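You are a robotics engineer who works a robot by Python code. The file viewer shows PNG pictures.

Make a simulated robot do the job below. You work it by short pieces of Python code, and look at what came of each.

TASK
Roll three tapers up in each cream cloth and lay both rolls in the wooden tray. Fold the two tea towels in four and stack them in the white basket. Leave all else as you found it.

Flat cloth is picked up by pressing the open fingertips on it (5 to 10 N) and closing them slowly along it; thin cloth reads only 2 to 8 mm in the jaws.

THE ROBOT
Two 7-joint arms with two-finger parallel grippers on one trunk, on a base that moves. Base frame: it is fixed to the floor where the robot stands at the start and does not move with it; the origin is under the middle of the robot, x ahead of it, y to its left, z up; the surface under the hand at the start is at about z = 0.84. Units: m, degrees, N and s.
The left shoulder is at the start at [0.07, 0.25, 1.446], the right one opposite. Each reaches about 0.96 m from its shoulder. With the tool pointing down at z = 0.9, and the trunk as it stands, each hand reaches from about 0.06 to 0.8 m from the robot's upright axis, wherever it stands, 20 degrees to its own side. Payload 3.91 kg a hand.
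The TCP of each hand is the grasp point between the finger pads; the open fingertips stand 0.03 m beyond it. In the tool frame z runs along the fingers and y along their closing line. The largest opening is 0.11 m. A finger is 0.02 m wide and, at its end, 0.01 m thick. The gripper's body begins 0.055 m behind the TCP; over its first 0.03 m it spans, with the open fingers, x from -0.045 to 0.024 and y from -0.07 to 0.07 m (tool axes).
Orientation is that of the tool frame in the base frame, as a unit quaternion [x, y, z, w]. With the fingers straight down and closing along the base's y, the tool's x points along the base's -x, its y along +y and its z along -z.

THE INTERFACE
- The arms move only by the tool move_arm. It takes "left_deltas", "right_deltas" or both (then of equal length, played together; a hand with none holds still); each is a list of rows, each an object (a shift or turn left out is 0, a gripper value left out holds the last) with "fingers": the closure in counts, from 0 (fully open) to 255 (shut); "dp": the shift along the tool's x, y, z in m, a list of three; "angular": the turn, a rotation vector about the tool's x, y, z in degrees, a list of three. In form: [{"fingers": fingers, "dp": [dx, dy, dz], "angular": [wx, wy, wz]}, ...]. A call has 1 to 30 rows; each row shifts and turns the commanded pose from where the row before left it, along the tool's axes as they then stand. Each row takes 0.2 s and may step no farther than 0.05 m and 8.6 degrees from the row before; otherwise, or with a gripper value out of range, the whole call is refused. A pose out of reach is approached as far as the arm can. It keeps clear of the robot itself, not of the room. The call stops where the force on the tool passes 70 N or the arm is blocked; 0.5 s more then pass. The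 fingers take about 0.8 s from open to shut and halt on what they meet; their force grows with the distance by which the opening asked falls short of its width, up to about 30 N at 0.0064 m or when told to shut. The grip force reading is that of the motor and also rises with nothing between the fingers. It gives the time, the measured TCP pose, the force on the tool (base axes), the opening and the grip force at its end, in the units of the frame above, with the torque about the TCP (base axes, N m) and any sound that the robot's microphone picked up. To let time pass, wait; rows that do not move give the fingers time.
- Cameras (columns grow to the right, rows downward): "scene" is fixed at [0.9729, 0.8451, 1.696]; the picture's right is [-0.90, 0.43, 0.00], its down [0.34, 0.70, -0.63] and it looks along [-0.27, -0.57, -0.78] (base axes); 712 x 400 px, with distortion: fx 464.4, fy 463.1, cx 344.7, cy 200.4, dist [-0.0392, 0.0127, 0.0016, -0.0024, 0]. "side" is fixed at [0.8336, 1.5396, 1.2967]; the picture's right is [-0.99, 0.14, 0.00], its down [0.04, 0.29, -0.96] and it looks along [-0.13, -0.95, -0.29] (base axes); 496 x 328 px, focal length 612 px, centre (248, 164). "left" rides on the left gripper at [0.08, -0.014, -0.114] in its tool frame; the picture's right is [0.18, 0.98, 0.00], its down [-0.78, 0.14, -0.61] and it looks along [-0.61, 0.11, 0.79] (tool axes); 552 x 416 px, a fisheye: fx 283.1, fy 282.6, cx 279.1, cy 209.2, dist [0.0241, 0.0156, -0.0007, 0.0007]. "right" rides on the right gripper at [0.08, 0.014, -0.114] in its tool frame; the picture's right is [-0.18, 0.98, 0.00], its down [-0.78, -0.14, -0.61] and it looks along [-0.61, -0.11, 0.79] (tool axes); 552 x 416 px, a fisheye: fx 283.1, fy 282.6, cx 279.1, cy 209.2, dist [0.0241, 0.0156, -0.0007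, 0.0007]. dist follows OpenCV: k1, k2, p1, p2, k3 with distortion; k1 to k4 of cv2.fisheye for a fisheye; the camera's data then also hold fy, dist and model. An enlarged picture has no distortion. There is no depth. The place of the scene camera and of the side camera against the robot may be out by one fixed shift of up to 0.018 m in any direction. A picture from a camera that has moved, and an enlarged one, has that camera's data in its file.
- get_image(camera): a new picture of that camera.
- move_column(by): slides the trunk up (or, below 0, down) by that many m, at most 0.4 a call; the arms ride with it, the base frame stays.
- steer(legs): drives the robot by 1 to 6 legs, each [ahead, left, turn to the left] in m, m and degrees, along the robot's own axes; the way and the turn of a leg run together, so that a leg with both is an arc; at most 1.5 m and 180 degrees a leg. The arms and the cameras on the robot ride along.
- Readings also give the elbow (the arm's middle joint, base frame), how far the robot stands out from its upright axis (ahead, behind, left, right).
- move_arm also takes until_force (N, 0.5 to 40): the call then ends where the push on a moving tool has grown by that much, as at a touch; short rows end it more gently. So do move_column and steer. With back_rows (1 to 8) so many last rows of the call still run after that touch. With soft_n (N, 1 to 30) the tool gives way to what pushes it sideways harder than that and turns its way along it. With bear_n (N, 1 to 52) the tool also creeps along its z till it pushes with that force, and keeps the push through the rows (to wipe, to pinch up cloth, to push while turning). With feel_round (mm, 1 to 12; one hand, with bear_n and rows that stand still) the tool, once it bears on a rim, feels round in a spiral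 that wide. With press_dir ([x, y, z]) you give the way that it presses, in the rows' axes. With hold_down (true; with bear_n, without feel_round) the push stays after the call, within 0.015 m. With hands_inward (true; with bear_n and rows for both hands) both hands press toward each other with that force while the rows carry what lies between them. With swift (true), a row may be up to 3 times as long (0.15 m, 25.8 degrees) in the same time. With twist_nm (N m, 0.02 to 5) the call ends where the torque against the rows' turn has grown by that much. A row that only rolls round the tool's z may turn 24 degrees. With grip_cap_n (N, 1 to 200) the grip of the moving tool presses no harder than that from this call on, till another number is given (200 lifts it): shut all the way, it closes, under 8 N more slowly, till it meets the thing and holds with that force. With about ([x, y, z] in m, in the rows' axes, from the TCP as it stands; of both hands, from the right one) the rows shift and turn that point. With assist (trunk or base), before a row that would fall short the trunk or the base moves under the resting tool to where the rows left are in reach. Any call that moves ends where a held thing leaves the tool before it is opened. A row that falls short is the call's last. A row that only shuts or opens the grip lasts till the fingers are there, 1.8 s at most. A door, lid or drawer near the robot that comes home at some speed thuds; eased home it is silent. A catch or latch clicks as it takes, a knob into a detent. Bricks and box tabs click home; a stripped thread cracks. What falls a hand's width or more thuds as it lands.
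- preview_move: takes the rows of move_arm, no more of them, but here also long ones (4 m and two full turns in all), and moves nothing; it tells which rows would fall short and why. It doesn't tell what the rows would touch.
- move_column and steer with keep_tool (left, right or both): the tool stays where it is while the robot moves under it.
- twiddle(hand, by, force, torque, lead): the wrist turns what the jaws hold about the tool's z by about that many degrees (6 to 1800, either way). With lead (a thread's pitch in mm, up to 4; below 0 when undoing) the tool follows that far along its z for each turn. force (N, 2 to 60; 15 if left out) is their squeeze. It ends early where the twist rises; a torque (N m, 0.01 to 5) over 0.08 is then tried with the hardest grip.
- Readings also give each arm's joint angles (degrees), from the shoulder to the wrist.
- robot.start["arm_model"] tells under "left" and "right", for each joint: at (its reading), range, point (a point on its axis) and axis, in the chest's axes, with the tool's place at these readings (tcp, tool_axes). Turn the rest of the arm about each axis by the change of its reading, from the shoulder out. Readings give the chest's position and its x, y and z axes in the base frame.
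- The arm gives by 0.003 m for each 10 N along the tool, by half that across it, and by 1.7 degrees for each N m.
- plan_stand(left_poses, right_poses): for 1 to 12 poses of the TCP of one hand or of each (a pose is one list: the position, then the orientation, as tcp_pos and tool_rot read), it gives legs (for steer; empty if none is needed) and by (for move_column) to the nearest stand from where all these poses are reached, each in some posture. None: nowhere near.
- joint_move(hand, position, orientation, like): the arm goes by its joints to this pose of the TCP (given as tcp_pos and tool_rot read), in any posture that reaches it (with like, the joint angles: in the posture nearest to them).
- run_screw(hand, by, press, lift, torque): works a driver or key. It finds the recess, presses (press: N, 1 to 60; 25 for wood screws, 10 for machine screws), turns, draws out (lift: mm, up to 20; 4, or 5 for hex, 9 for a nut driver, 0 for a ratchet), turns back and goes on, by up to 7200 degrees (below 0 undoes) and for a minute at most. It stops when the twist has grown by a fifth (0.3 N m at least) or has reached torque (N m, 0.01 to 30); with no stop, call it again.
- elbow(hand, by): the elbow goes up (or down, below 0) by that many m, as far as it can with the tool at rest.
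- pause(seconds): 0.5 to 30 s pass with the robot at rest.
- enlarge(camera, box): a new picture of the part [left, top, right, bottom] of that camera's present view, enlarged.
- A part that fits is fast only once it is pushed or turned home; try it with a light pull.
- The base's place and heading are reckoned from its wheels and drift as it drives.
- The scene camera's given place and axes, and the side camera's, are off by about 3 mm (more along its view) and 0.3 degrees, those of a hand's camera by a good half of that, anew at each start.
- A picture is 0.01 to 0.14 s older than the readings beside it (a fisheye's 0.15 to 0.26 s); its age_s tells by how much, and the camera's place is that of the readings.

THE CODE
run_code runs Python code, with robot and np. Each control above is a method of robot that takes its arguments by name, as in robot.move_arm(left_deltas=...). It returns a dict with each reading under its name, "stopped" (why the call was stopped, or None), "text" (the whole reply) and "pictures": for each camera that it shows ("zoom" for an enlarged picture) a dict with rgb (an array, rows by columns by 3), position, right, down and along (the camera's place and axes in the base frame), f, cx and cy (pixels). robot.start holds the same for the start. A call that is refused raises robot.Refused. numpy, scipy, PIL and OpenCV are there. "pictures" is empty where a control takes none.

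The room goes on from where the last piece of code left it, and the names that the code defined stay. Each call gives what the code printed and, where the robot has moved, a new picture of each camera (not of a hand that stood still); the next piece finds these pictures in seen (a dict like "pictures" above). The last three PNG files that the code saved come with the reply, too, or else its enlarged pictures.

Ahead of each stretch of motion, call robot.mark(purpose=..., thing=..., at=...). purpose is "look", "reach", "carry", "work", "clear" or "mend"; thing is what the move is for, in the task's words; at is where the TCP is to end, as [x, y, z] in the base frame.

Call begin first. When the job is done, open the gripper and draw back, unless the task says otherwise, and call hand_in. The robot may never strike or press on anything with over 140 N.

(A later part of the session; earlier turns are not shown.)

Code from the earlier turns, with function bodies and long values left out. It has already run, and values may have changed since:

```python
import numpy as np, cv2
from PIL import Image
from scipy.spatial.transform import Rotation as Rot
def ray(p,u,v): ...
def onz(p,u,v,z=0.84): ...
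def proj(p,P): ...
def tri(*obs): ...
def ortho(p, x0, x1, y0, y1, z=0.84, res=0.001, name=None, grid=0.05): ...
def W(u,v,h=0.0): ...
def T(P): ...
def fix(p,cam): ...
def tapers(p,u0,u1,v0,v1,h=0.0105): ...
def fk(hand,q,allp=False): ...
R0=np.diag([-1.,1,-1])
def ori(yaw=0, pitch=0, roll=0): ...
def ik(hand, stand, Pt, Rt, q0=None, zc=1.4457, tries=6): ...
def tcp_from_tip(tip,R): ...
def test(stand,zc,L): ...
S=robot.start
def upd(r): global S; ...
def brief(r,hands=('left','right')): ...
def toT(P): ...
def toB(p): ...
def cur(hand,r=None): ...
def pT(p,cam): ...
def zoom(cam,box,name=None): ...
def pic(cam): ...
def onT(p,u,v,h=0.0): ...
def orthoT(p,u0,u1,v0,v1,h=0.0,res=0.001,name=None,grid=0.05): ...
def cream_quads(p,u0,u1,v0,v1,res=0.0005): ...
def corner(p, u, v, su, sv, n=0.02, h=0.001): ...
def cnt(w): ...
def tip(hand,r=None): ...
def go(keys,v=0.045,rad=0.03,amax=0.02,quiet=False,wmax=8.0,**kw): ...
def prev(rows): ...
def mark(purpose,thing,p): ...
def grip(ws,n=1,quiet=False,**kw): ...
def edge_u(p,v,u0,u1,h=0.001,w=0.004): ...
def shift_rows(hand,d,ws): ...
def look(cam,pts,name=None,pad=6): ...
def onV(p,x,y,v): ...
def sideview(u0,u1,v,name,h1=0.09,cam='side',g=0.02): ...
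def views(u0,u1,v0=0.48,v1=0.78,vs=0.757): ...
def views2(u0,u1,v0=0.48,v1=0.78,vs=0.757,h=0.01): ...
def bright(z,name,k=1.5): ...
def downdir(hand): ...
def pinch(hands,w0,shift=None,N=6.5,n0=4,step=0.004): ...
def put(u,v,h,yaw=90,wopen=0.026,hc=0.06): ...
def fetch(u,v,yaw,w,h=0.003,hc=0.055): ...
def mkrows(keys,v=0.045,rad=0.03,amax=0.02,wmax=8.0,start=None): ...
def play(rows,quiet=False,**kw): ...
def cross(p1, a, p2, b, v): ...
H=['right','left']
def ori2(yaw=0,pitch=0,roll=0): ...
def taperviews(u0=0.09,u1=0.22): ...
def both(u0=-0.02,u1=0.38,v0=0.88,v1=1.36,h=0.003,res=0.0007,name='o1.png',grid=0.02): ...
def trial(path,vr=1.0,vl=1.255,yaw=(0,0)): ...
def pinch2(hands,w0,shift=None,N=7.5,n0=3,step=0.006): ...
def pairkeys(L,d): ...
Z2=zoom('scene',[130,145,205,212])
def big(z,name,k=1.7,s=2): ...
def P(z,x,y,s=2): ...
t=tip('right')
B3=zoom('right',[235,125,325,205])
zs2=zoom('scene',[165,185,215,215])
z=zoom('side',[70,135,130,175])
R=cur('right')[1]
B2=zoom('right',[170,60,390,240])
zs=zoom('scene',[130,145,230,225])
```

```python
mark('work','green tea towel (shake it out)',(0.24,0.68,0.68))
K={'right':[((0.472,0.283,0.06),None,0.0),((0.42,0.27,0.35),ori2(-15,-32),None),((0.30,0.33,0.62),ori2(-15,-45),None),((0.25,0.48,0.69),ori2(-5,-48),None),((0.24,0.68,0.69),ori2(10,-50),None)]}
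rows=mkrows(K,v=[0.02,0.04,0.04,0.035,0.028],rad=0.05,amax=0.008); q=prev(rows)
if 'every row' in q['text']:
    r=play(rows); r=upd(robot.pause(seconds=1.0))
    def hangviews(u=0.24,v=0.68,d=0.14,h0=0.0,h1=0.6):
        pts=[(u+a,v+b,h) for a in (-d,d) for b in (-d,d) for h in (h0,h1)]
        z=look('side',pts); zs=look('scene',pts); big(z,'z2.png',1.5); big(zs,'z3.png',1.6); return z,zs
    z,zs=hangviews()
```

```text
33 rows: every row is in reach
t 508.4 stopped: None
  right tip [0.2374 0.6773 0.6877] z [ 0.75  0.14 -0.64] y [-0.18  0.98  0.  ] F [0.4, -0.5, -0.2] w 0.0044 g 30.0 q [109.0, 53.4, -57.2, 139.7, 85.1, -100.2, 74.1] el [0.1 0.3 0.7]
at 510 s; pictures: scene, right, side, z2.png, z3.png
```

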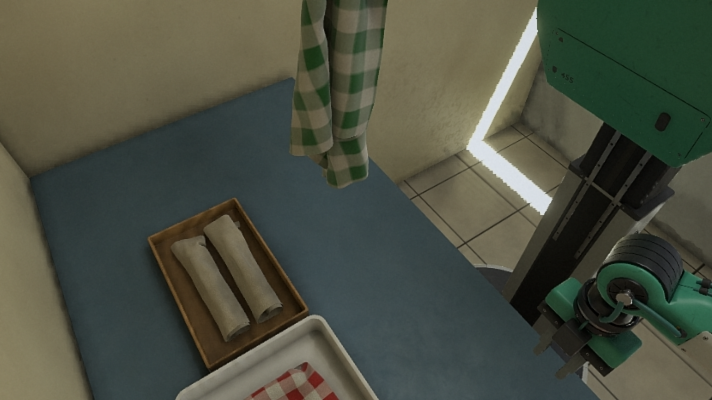

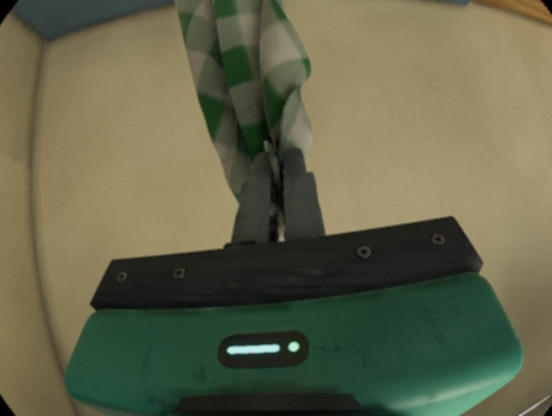

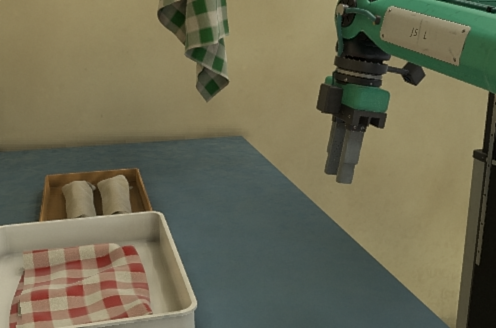

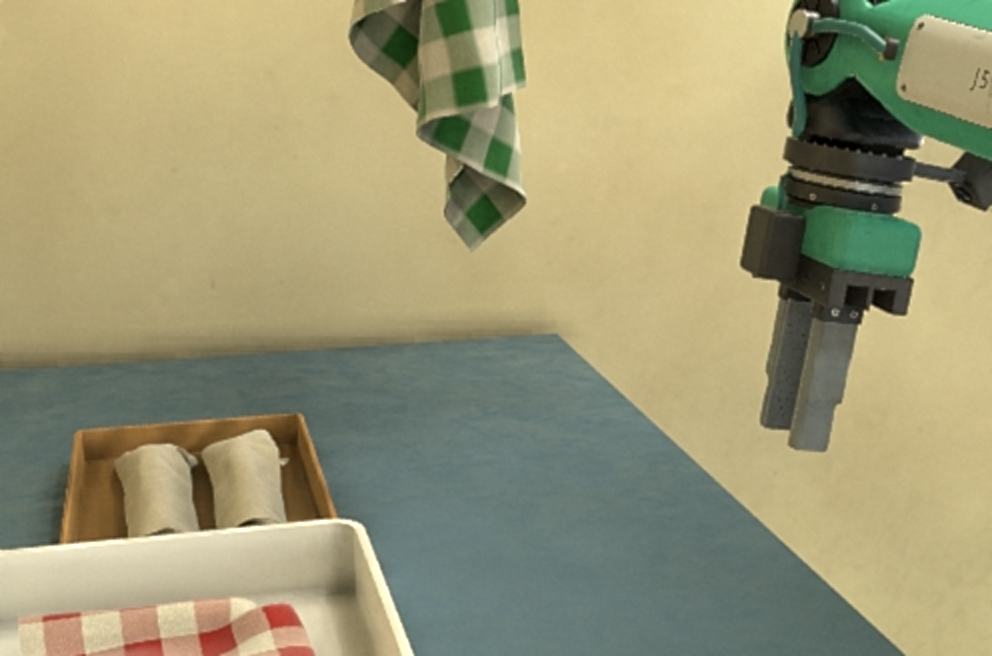

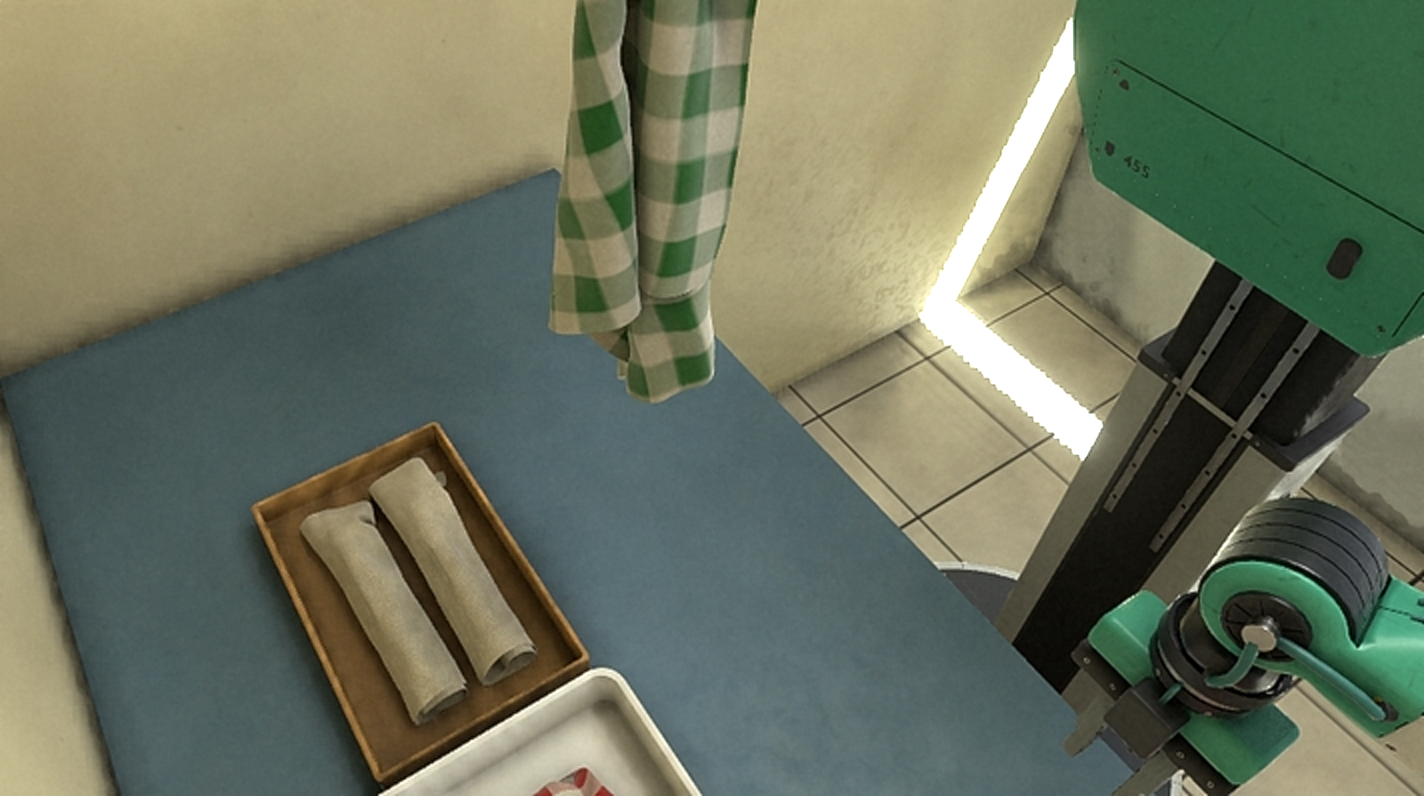

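```python
Y1=zoom('side',[150,0,270,110]); Y2=zoom('scene',[280,110,380,195])
big(Y1,'z2.png',1.5); big(Y2,'z3.png',1.7)
A=pic('left'); bright(A,'zl.png',1.4)
```

```text
at 510 s; pictures: z2.png, z3.png, zl.png
```

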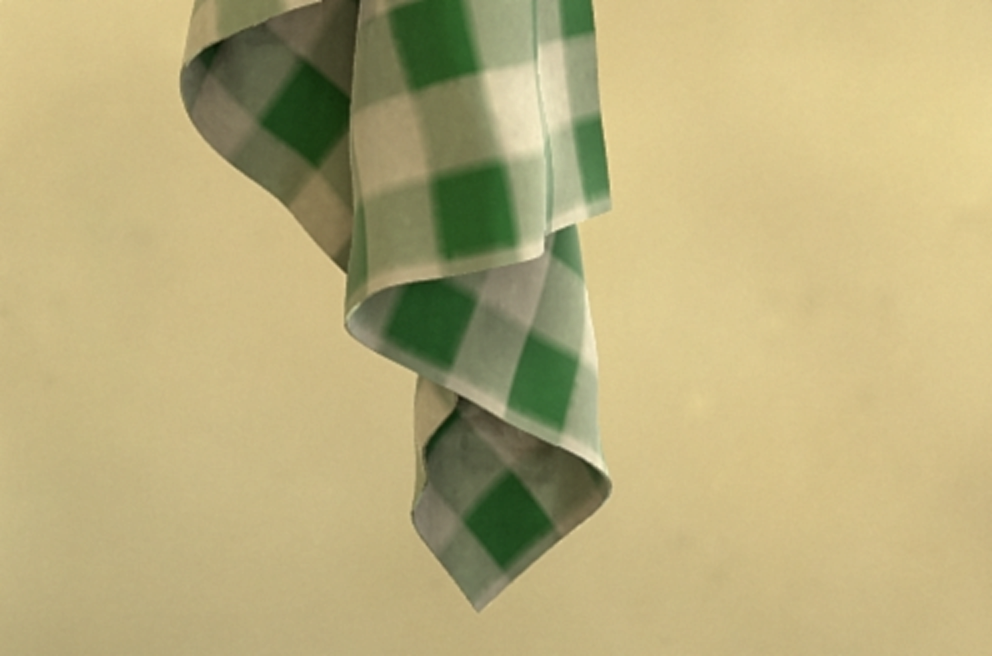

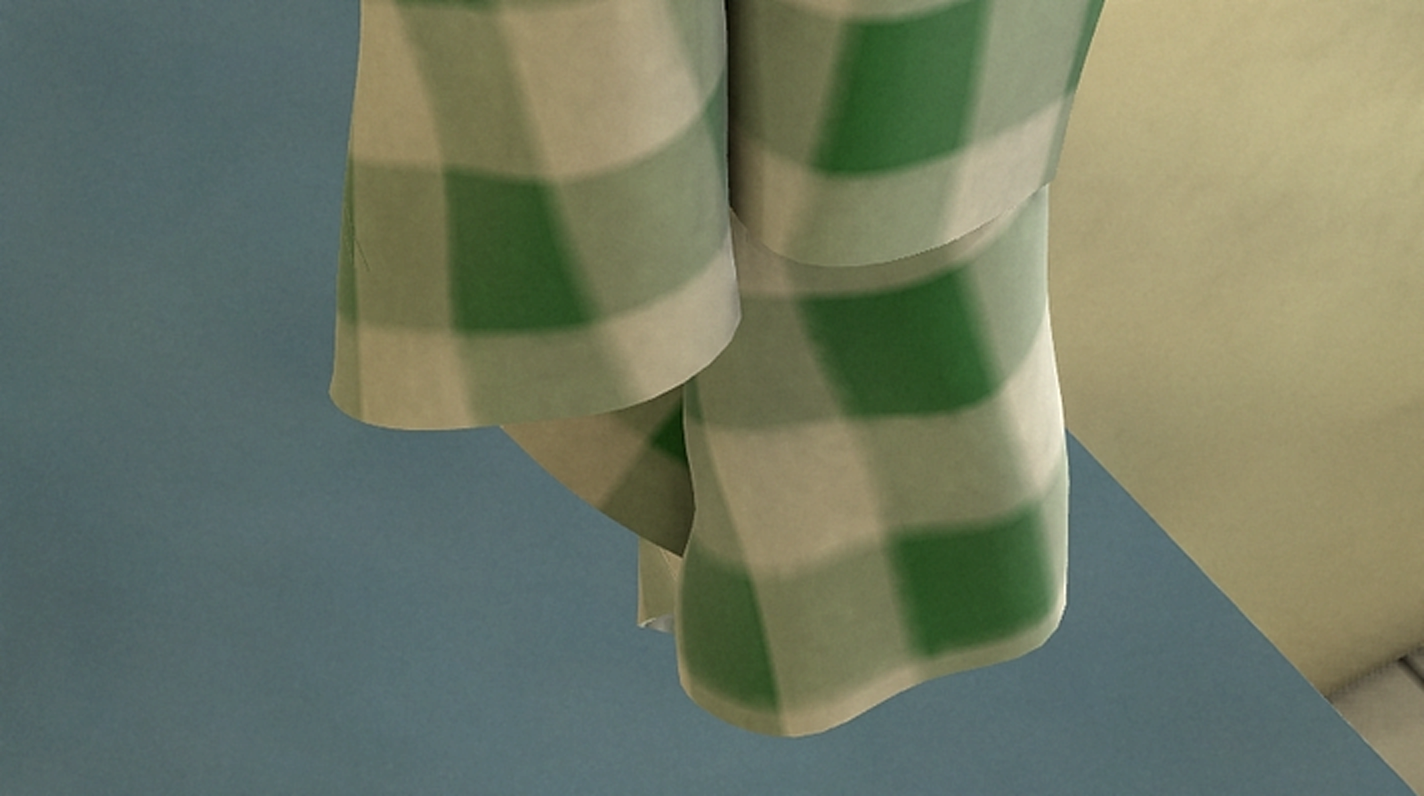

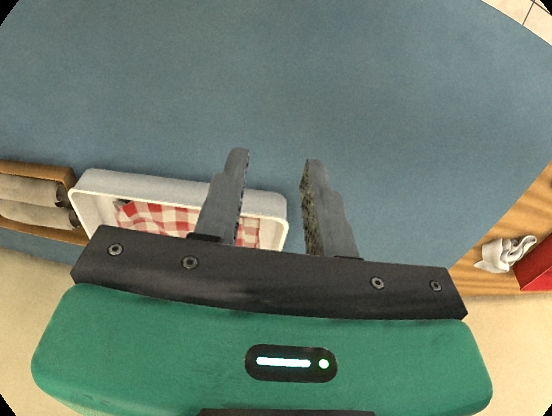

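```python
for nm,a,b in [('long edge fold',(412,515),(640,625)),('front fold',(345,322),(790,737)),('C1',(610,210),(1055,180)),('C1b',(545,250),(1060,620)),('left fold',(182,80),(332,395))]:
    print(nm,tri(P(Y1,*a),P(Y2,*b)))
print([onV(*P(Y1,478,610),v).round(3) for v in (0.62,0.66,0.70)])
for yaw in (-20,-35,-50):
  for t in [(0.25,0.66,0.25),(0.30,0.76,0.27)]:
    d=ori2(yaw,-90)[:,2]; t=np.array(t)
    K={'left':[(t-0.2*d+[0,0.08,-0.02],ori2(yaw*0.7,-60),0.06),(t-0.1*d,ori2(yaw,-90),0.06),(t,ori2(yaw,-90),0.06)]}
    print(yaw,t,end=' '); q=prev(mkrows(K))
```

```text
long edge fold (array([0.25826228, 0.60980849, 0.2642791 ]), [0.0007862288141676992, 0.0007862288141676104])
front fold (array([0.28974818, 0.70395241, 0.34044918]), [0.004268801994745693, 0.004268801994745682])
C1 (array([0.19485674, 0.64239144, 0.36565494]), [0.0027902865118702366, 0.0027902865118701993])
C1b (array([0.24001614, 0.719048  , 0.35855295]), [0.00416986975413481, 0.00416986975413491])
left fold (array([0.33454657, 0.65751565, 0.40685528]), [0.0013473767300174737, 0.001347376730017519])
[array([0.238, 0.62 , 0.234]), array([0.246, 0.66 , 0.242]), array([0.254, 0.7  , 0.25 ])]
-20 [0.25 0.66 0.25] 15 rows: left hand would fall short: row 5, 6, 7, 8 (row 5: the arm would meet the robot's body; short by 0.035 m and 7.0 degrees; another posture of the arm reaches the last pose; with assist the robot looks for a place from which the rows are in reach)
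-20 [0.3  0.76 0.27] 15 rows: left hand would fall short: row 3, 4, 5, 6 (row 3: joint 4 at its end (1 is at the shoulder); short by 0.012 m and 4.0 degrees; another posture of the arm reaches the last pose; with assist the robot looks for a place from which the rows are in reach)
-35 [0.25 0.66 0.25] 15 rows: left hand would fall short: row 4, 6, 7, 8 (row 4: joint 4 at its end (1 is at the shoulder); short by 0.029 m and 8.0 degrees; another posture of the arm reaches the last pose; with assist the robot looks for a place from which the rows are in reach)
-35 [0.3  0.76 0.27] 15 rows: left hand would fall short: row 3, 4, 5, 6, 7 (row 3: joint 4 at its end (1 is at the shoulder); short by 0.008 m and 4.0 degrees; another posture of the arm reaches the last pose; with assist the robot looks for a place from which the rows are in reach)
-50 [0.25 0.66 0.25] 16 rows: left hand would fall short: row 4, 5 (row 4: joint 4 at its end (1 is at the shoulder); short by 0.015 m and 6.0 degrees; another posture of the arm reaches the last pose; with assist the robot looks for a place from which the rows are in reach)
-50 [0.3  0.76 0.27] 16 rows: left hand would fall short: row 4, 5, 6 (row 4: joint 4 at its end (1 is at the shoulder); short by 0.008 m and 8.0 degrees; another posture of the arm reaches the last pose; with assist the robot looks for a place from which the rows are in reach)
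at 510 s; pictures: scene, side
```

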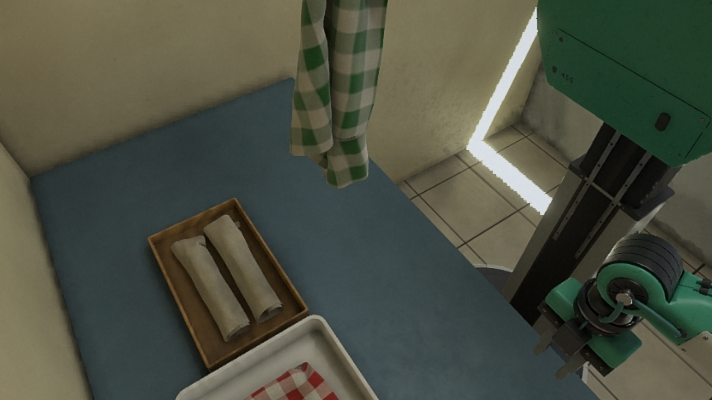

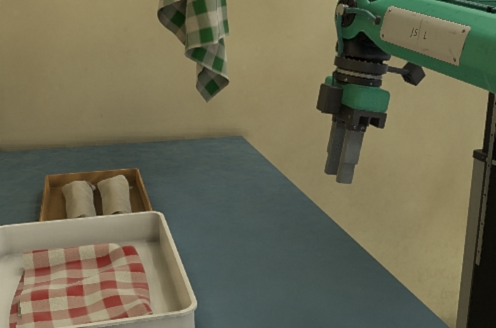

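```python
for h in H: print(h, tip(h))
```

```text
right [0.23692682 0.67736369 0.68776792]
left [0.1506318  1.0507376  0.20026755]
at 510 s; pictures: none, as the robot has not moved
```

```python
z,zs=hangviews(0.25,0.68,0.16,0.05,0.72)
p=pic('left'); Image.fromarray(p['rgb']).save('z1.png')
print(S.keys() if hasattr(S,'keys') else S)
print(R0)
```

```text
dict_keys(['stopped', 'text', 'time_s', 'left_tcp_pos', 'left_tool_rot', 'left_force', 'left_mean force', 'left_ft_torque', 'left_gripper_width', 'left_grasp_force', 'left_joint angles', 'left_elbow', 'right_tcp_pos', 'right_tool_rot', 'right_force', 'right_mean force', 'right_ft_torque', 'right_gripper_width', 'right_grasp_force', 'right_joint angles', 'right_elbow', 'trunk travel left (down, up)', 'robot x, y, heading', 'stands out', 'chest position', 'chest axes', 'pictures'])
[[-1.  0.  0.]
 [ 0.  1.  0.]
 [ 0.  0. -1.]]
at 510 s; pictures: z2.png, z3.png, z1.png
```

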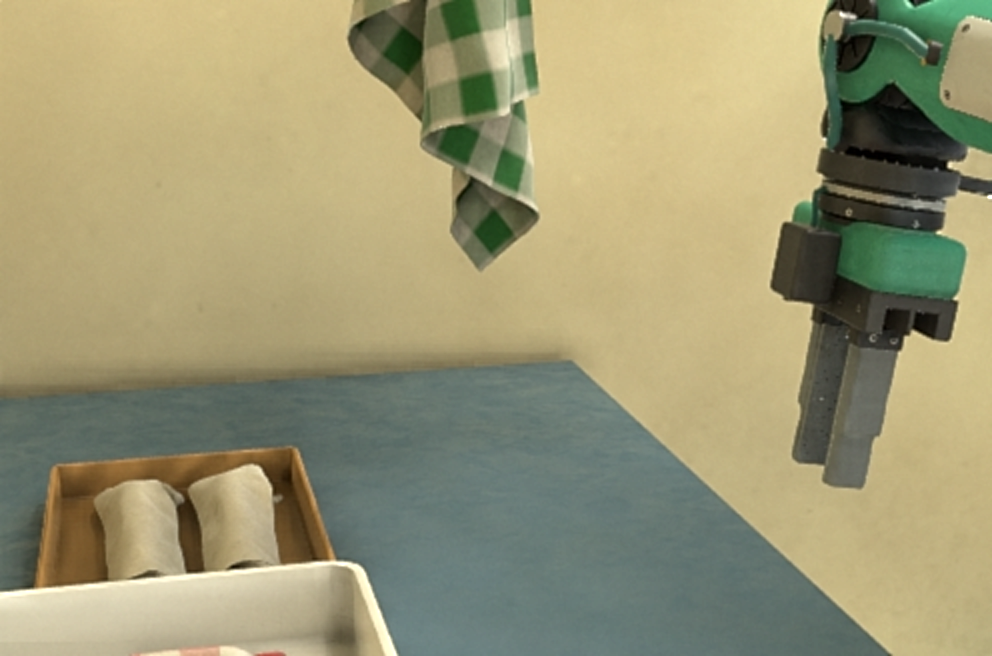

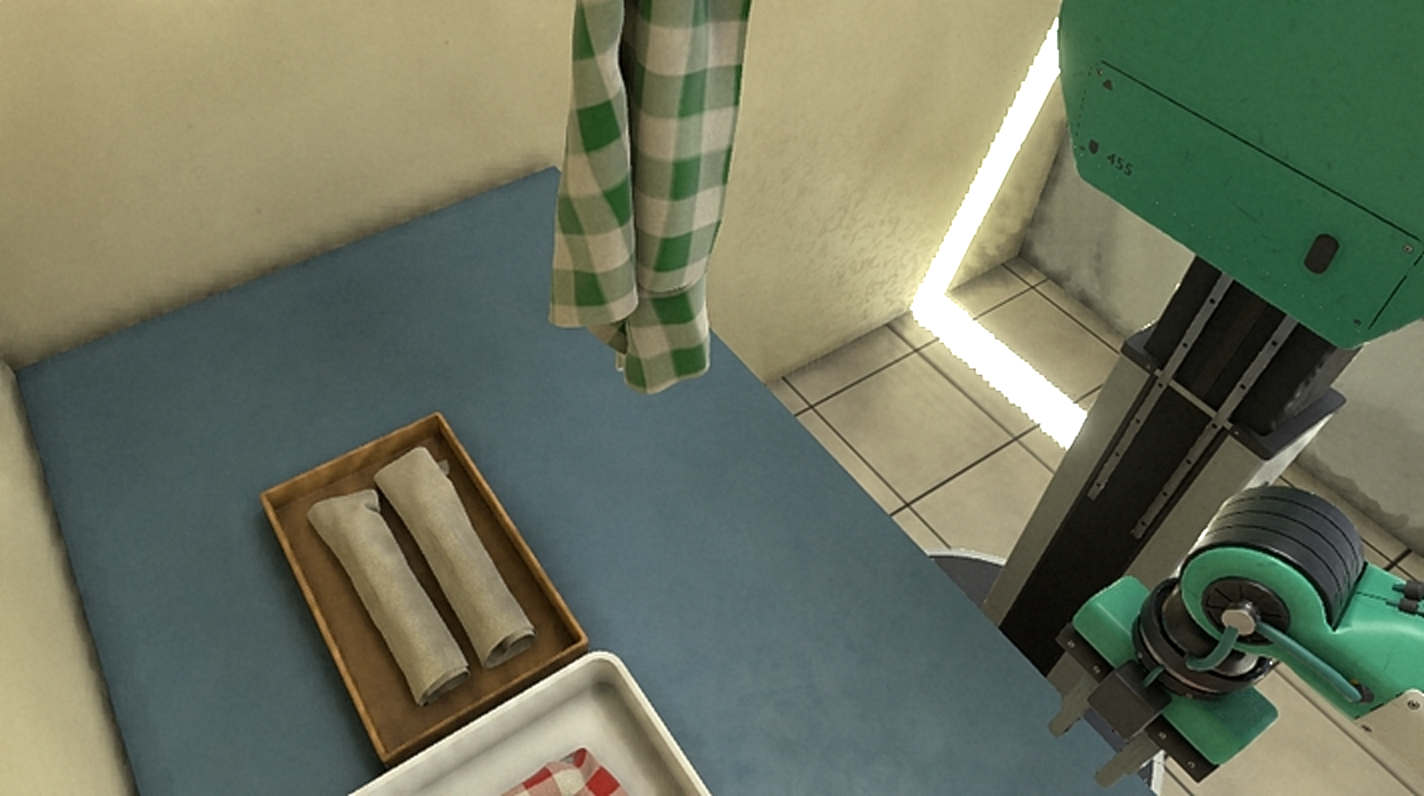

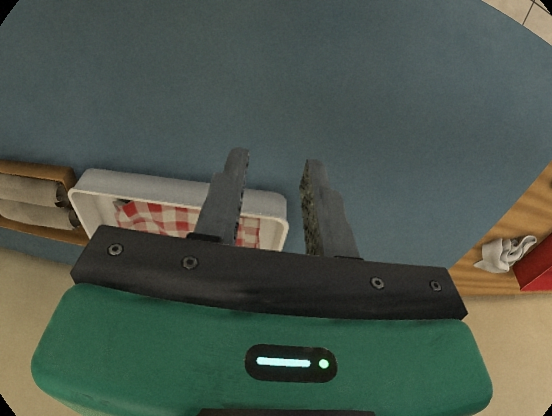

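```python
print(S['trunk travel left (down, up)'], S['left_joint angles'], S['right_joint angles'])
am=robot.start['arm_model']['left']
for k,vv in am.items(): print(k,vv)
def dirv(yaw): return np.array([np.cos(np.radians(yaw)),np.sin(np.radians(yaw)),0])
def plan(rt,ry,rp,ly,back=0.07,mid=None,lp=-90):
    off=Rot.from_euler('z',ry-10,degrees=True).apply([0.003,-0.047,-0.453]); C=np.array(rt)+off+[0,0,0.018]
    d=ori2(ly,lp)[:,2]
    pre=C-d*back
    m=np.array(mid) if mid is not None else (np.array([0.15,1.05,0.2])+pre)/2+[0.08,0.04,0]
    K={'right':[(np.array(rt)*0.6+tip('right')*0.4,ori2(10+(ry-10)*0.6,-50+(rp+50)*0.6),None),(rt,ori2(ry,rp),None),(None,None,None)],
       'left':[(m,ori2(ly*0.55,-10+(lp+10)*0.5),0.06),(pre,ori2(ly,lp),0.06),(C+d*0.015,None,0.06)]}
    print('C',C.round(3)); return K
for a in [((0.31,0.76,0.68),-20,-50,-55),((0.32,0.74,0.66),-20,-50,-60),((0.33,0.76,0.66),-10,-50,-50)]:
    q=prev(mkrows(plan(*a)))
```

```text
[-0.882, 0.058] [33.9, 50.2, -69.6, 138.6, 38.6, -95.5, 77.6] [109.1, 53.4, -57.1, 139.8, 85.1, -100.2, 74.2]
at [38.72, 44.44, -43.33, 103.53, 57.1, -101.76, 41.04]
range [[-66.0, 170.0], [-23.0, 147.0], [-147.0, 147.0], [2.0, 144.0], [-164.0, 164.0], [-115.0, 115.0], [-172.0, 172.0]]
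point [[0.0647, 0.1728, 0.0008], [0.0647, 0.2484, 0.0008], [0.1185, 0.3325, -0.0657], [0.2615, 0.5189, -0.2194], [0.3618, 0.4544, -0.2049], [0.5476, 0.2933, -0.152], [0.5484, 0.2936, -0.207]]
axis [[0.0, -1.0, -0.0011], [0.7779, -0.0007, 0.6284], [-0.4487, -0.7007, 0.5547], [-0.2138, -0.5185, -0.8279], [-0.7387, 0.6404, -0.2103], [-0.6529, -0.7574, -0.0132], [-0.0136, -0.0057, 0.9999]]
slides [False, False, False, False, False, False, False]
tcp [0.5502, 0.2944, -0.342]
tool_axes [[-0.9999, -0.0047, -0.0136], [-0.0048, 1.0, 0.0057], [0.0136, 0.0057, -0.9999]]
C [0.289 0.718 0.245]
16 rows: every row is in reach
C [0.299 0.698 0.225]
16 rows: every row is in reach
C [0.317 0.715 0.225]
16 rows: every row is in reach
at 510 s; pictures: scene, side
```

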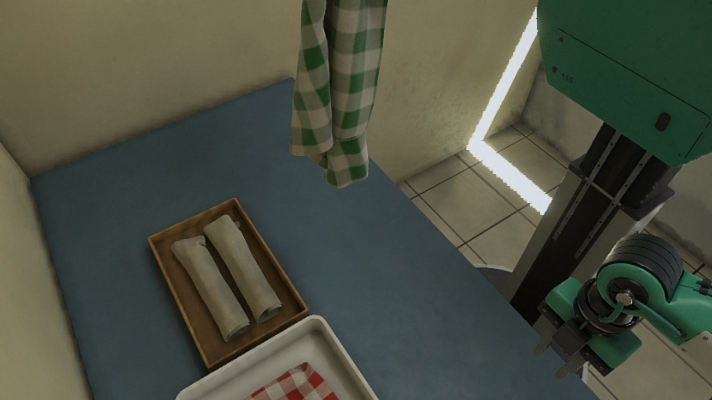

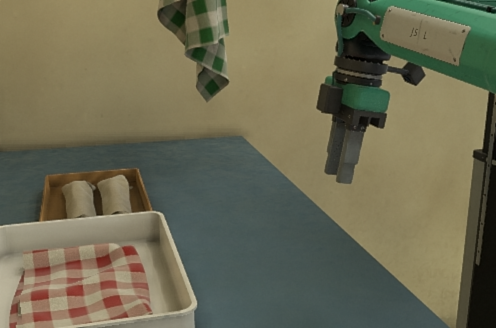

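```python
K=plan((0.31,0.76,0.68),-28,-50,-50,back=0.075)
K={h:L[:2] for h,L in K.items()}
rows=mkrows(K,v=0.035,amax=0.012); q=prev(rows)
if 'every row' in q['text']:
    mark('reach','green tea towel corner',K['left'][-1][0])
    play(rows)
    robot.pause(seconds=1.0)
    z,zs=hangviews(0.28,0.72,0.10,0.18,0.42)
    zl=look('left',[(0.28+a,0.72+b,h) for a in(-.06,.06) for b in(-.06,.06) for h in(0.18,0.34)]); big(zl,'z1.png',1.5)
```

```text
C [0.283 0.721 0.245]
14 rows: every row is in reach
t 513.0 stopped: None
  right tip [0.3092 0.7606 0.6807] z [ 0.68 -0.35 -0.64] y [0.46 0.89 0.  ] F [0.3, -0.3, -0.4] w 0.0044 g 30.2 q [133.5, 24.0, -96.5, 119.0, 85.7, -105.2, 114.4] el [0.14 0.47 0.86]
  left tip [0.2337 0.7787 0.2449] z [ 0.64 -0.77 -0.  ] y [ 0.77  0.64 -0.  ] F [0.4, -0.8, 0.6] w 0.0596 g 0.0 q [11.0, 28.3, -65.7, 113.9, -62.3, -17.7, 83.5] el [-0.06  1.29  0.25]
at 514 s; pictures: scene, right, left, side, z2.png, z3.png, z1.png
```

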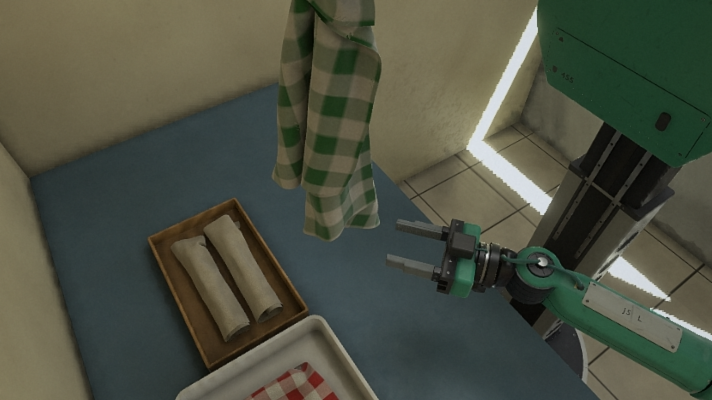

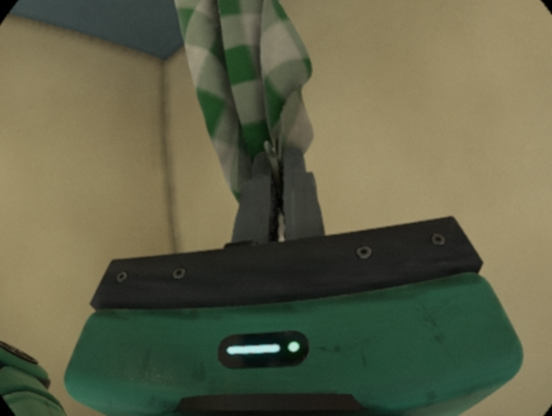

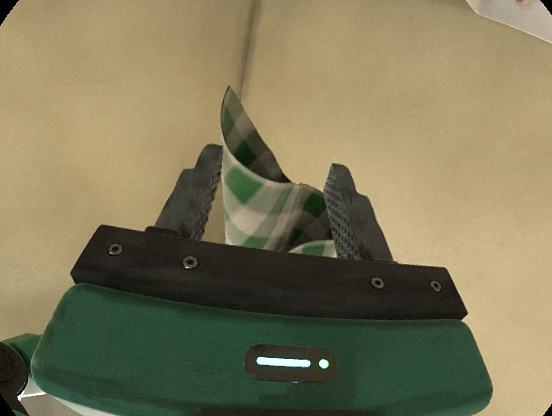

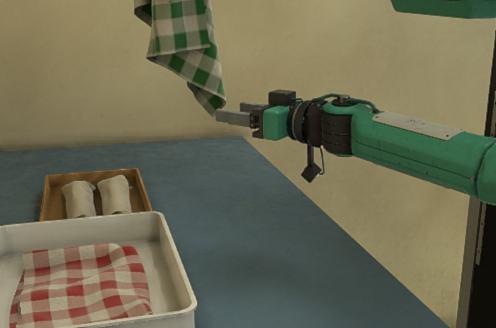

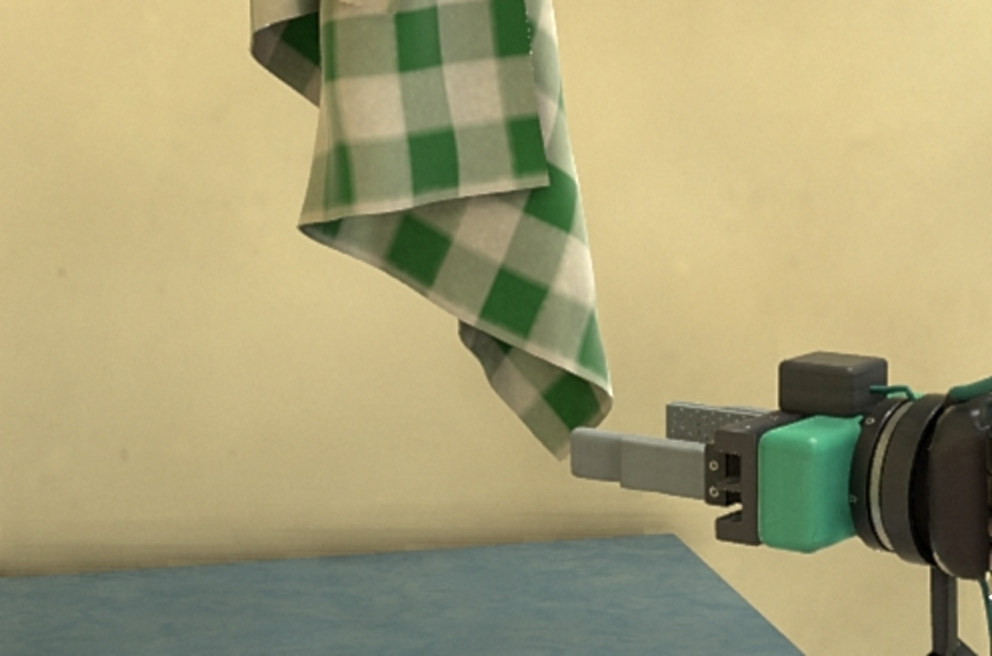

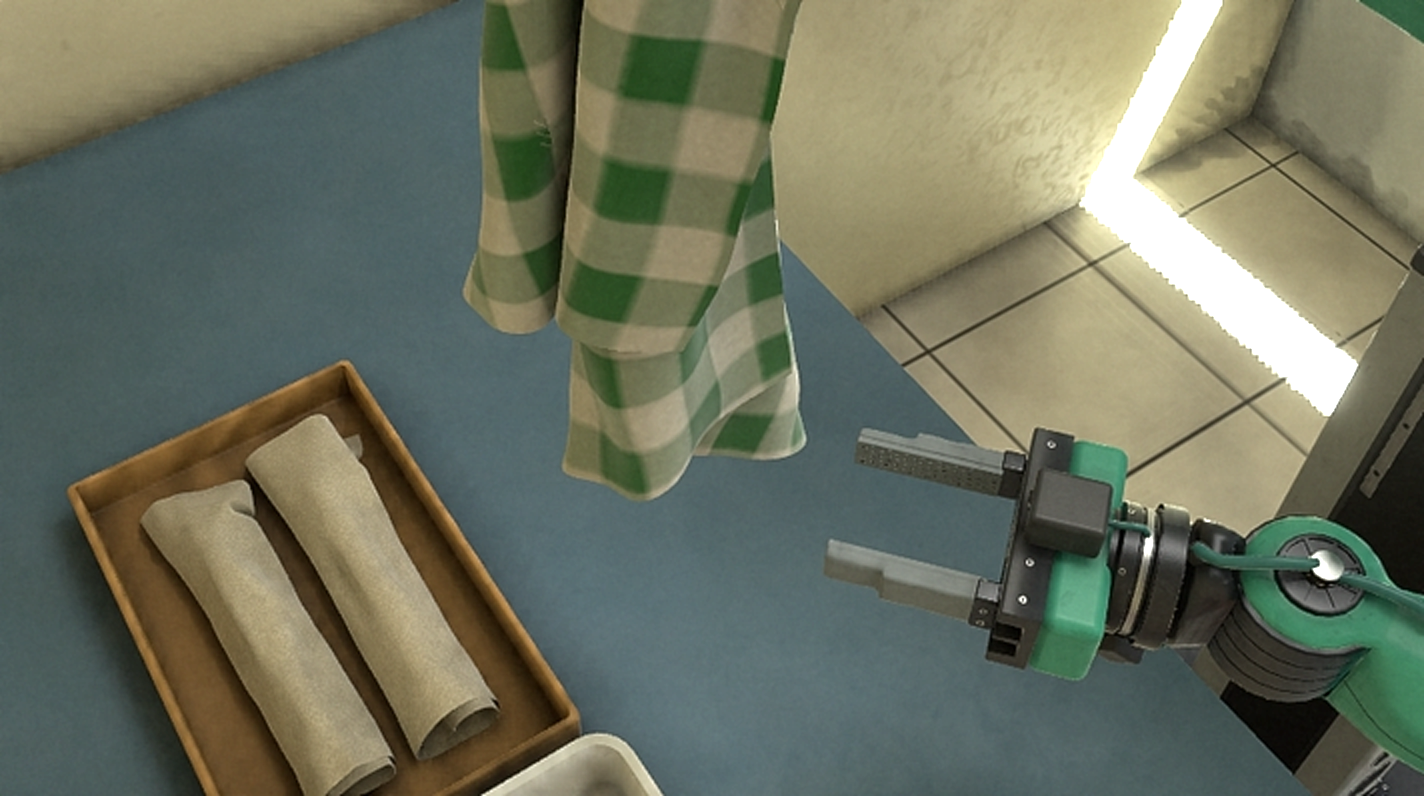

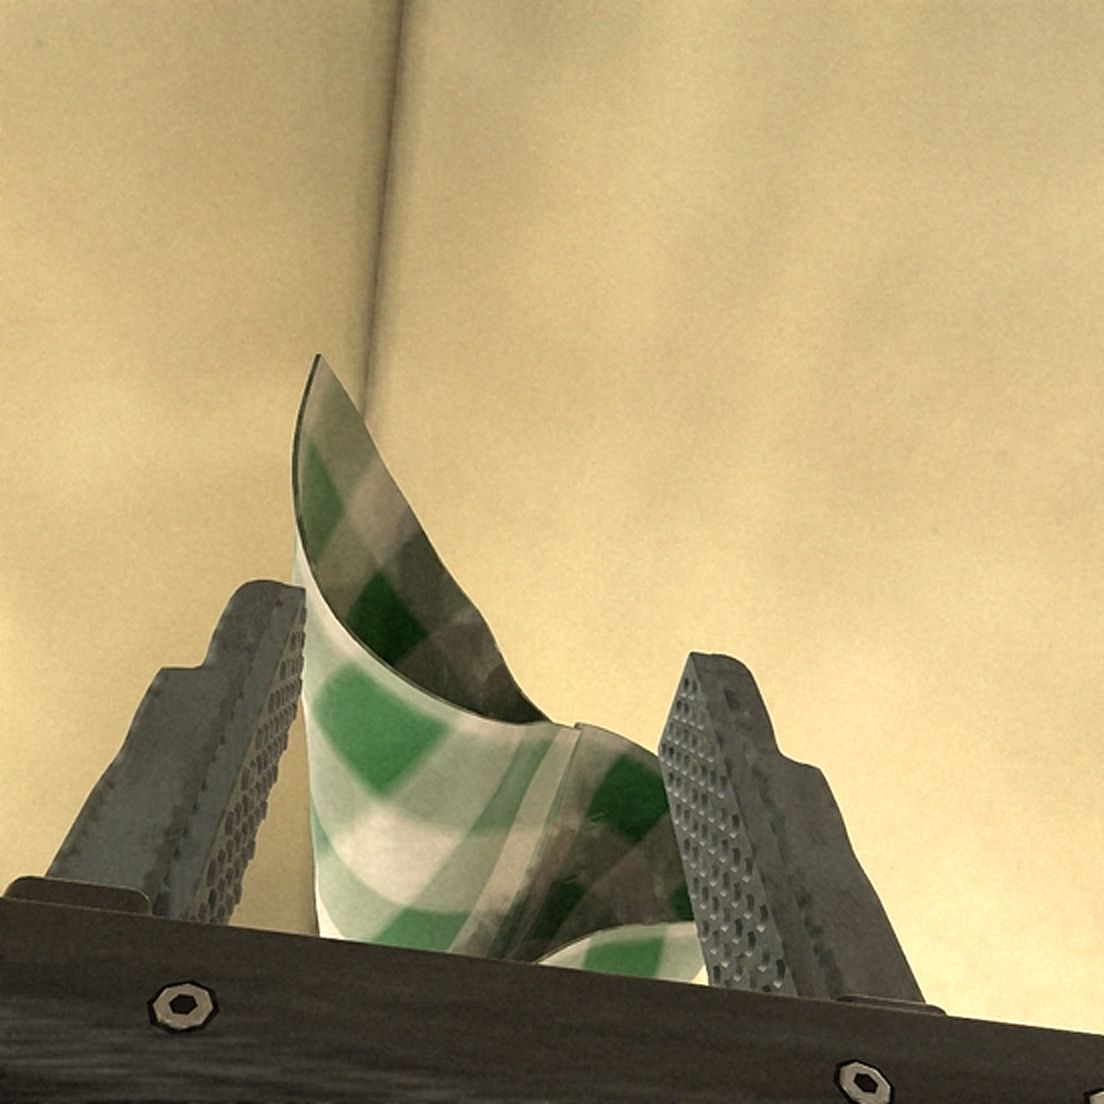

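```python
X,e=tri(P(zl,318,355),P(z,562,460)); print('tip',X.round(4),np.round(e,4))
p,R=cur('left'); t=tip('left')
def loc(X): return (R.T@(X-t)).round(4)
print(loc(X))
for px in [(294,470),(298,540),(315,590),(350,635)]:
    for sp in [(598,420),(611,405),(606,388)]:
        Y,e=tri(P(zl,*px),P(z,*sp)); 
        if max(e)<0.003: print(px,sp,Y.round(4),np.round(e,4),loc(Y))
Y,e=tri(P(zs,805,440),P(z,611,402)); print('fold',Y.round(4),e,loc(Y))
for px in [(420,520),(470,590),(510,680)]:
    for sp in [(495,390),(485,362),(462,335)]:
        Y,e=tri(P(zl,*px),P(z,*sp)); 
        if max(e)<0.003: print(px,sp,Y.round(4),np.round(e,4),loc(Y))
# side-camera offset check by the left fingertips
for sgn in (1,-1):
    f=t+R@np.array([0,sgn*(0.0298+0.005),0]); print(sgn,proj(z,[f])*2,proj(zs,[f])*2,proj(zl,[f])*2)
```

```text
tip [0.2438 0.7    0.2199] [0.0014 0.0014]
[ 0.025  -0.0425  0.067 ]
(298, 540) (598, 420) [0.2296 0.722  0.2451] [0.0014 0.0014] [-0.0001 -0.0394  0.041 ]
(315, 590) (611, 405) [0.2269 0.7315 0.2523] [0.0004 0.0004] [-0.0073 -0.0354  0.0319]
(315, 590) (606, 388) [0.2292 0.7256 0.2574] [0.0027 0.0027] [-0.0125 -0.0374  0.0379]
(350, 635) (611, 405) [0.2287 0.7428 0.2554] [0.0008 0.0008] [-0.0105 -0.0268  0.0244]
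(350, 635) (606, 388) [0.2311 0.7374 0.2607] [0.0014 0.0014] [-0.0158 -0.0284  0.0301]
fold [0.2292 0.7396 0.2553] [0.0007555245612153694, 0.0007555245612153562] [-0.0104 -0.0285  0.0272]
(420, 520) (495, 390) [0.2747 0.7011 0.2562] [0.0002 0.0002] [-0.0114 -0.0181  0.0858]
(470, 590) (495, 390) [0.277  0.7221 0.2625] [0.0025 0.0025] [-0.0176 -0.0029  0.0712]
(470, 590) (485, 362) [0.2821 0.7138 0.2708] [0.0015 0.0015] [-0.026  -0.0043  0.0808]
(510, 680) (462, 335) [0.2923 0.7261 0.2887] [0.0022 0.0022] [-0.0439  0.0113  0.0778]
1 [[571.34189207 456.70173192]] [[826.49096172 564.26777881]] [[703.25984217 701.56540382]]
-1 [[665.67073497 429.36656074]] [[858.47530166 453.59596825]] [[289.61769721 636.59568059]]
at 514 s; pictures: none, as the robot has not moved
```

```python
T1=t+R@np.array([0.001,-0.032,0.074]); Rg=ori2(-38,-110); via=T1-0.06*Rg[:,2]
print(T1,via)
rows=mkrows({'left':[(via,ori2(-40,-106),0.06),(T1,Rg,0.06)]},v=0.025,rad=0.02,amax=0.012); q=prev(rows)
if 'every row' in q['text']:
    mark('reach','green tea towel corner',T1); play(rows)
    z,zs=hangviews(0.26,0.72,0.08,0.17,0.34)
    zl=look('left',[(0.25+a,0.71+b,h) for a in(-.04,.04) for b in(-.04,.04) for h in(0.20,0.28)]); big(zl,'z1.png',1.5)
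```

```text
[0.25640135 0.70133834 0.24387492] [0.21197208 0.7360503  0.22335371]
7 rows: every row is in reach
t 516.3 stopped: None
  left tip [0.2562 0.6996 0.2437] z [ 0.74 -0.58  0.34] y [0.62 0.78 0.  ] F [0.2, -1.2, 0.7] w 0.0596 g 0.0 q [11.2, 10.5, -69.6, 91.8, -116.1, -37.8, 125.7] el [-0.05  1.17  0.22]
at 518 s; pictures: scene, left, side, z2.png, z3.png, z1.png
```

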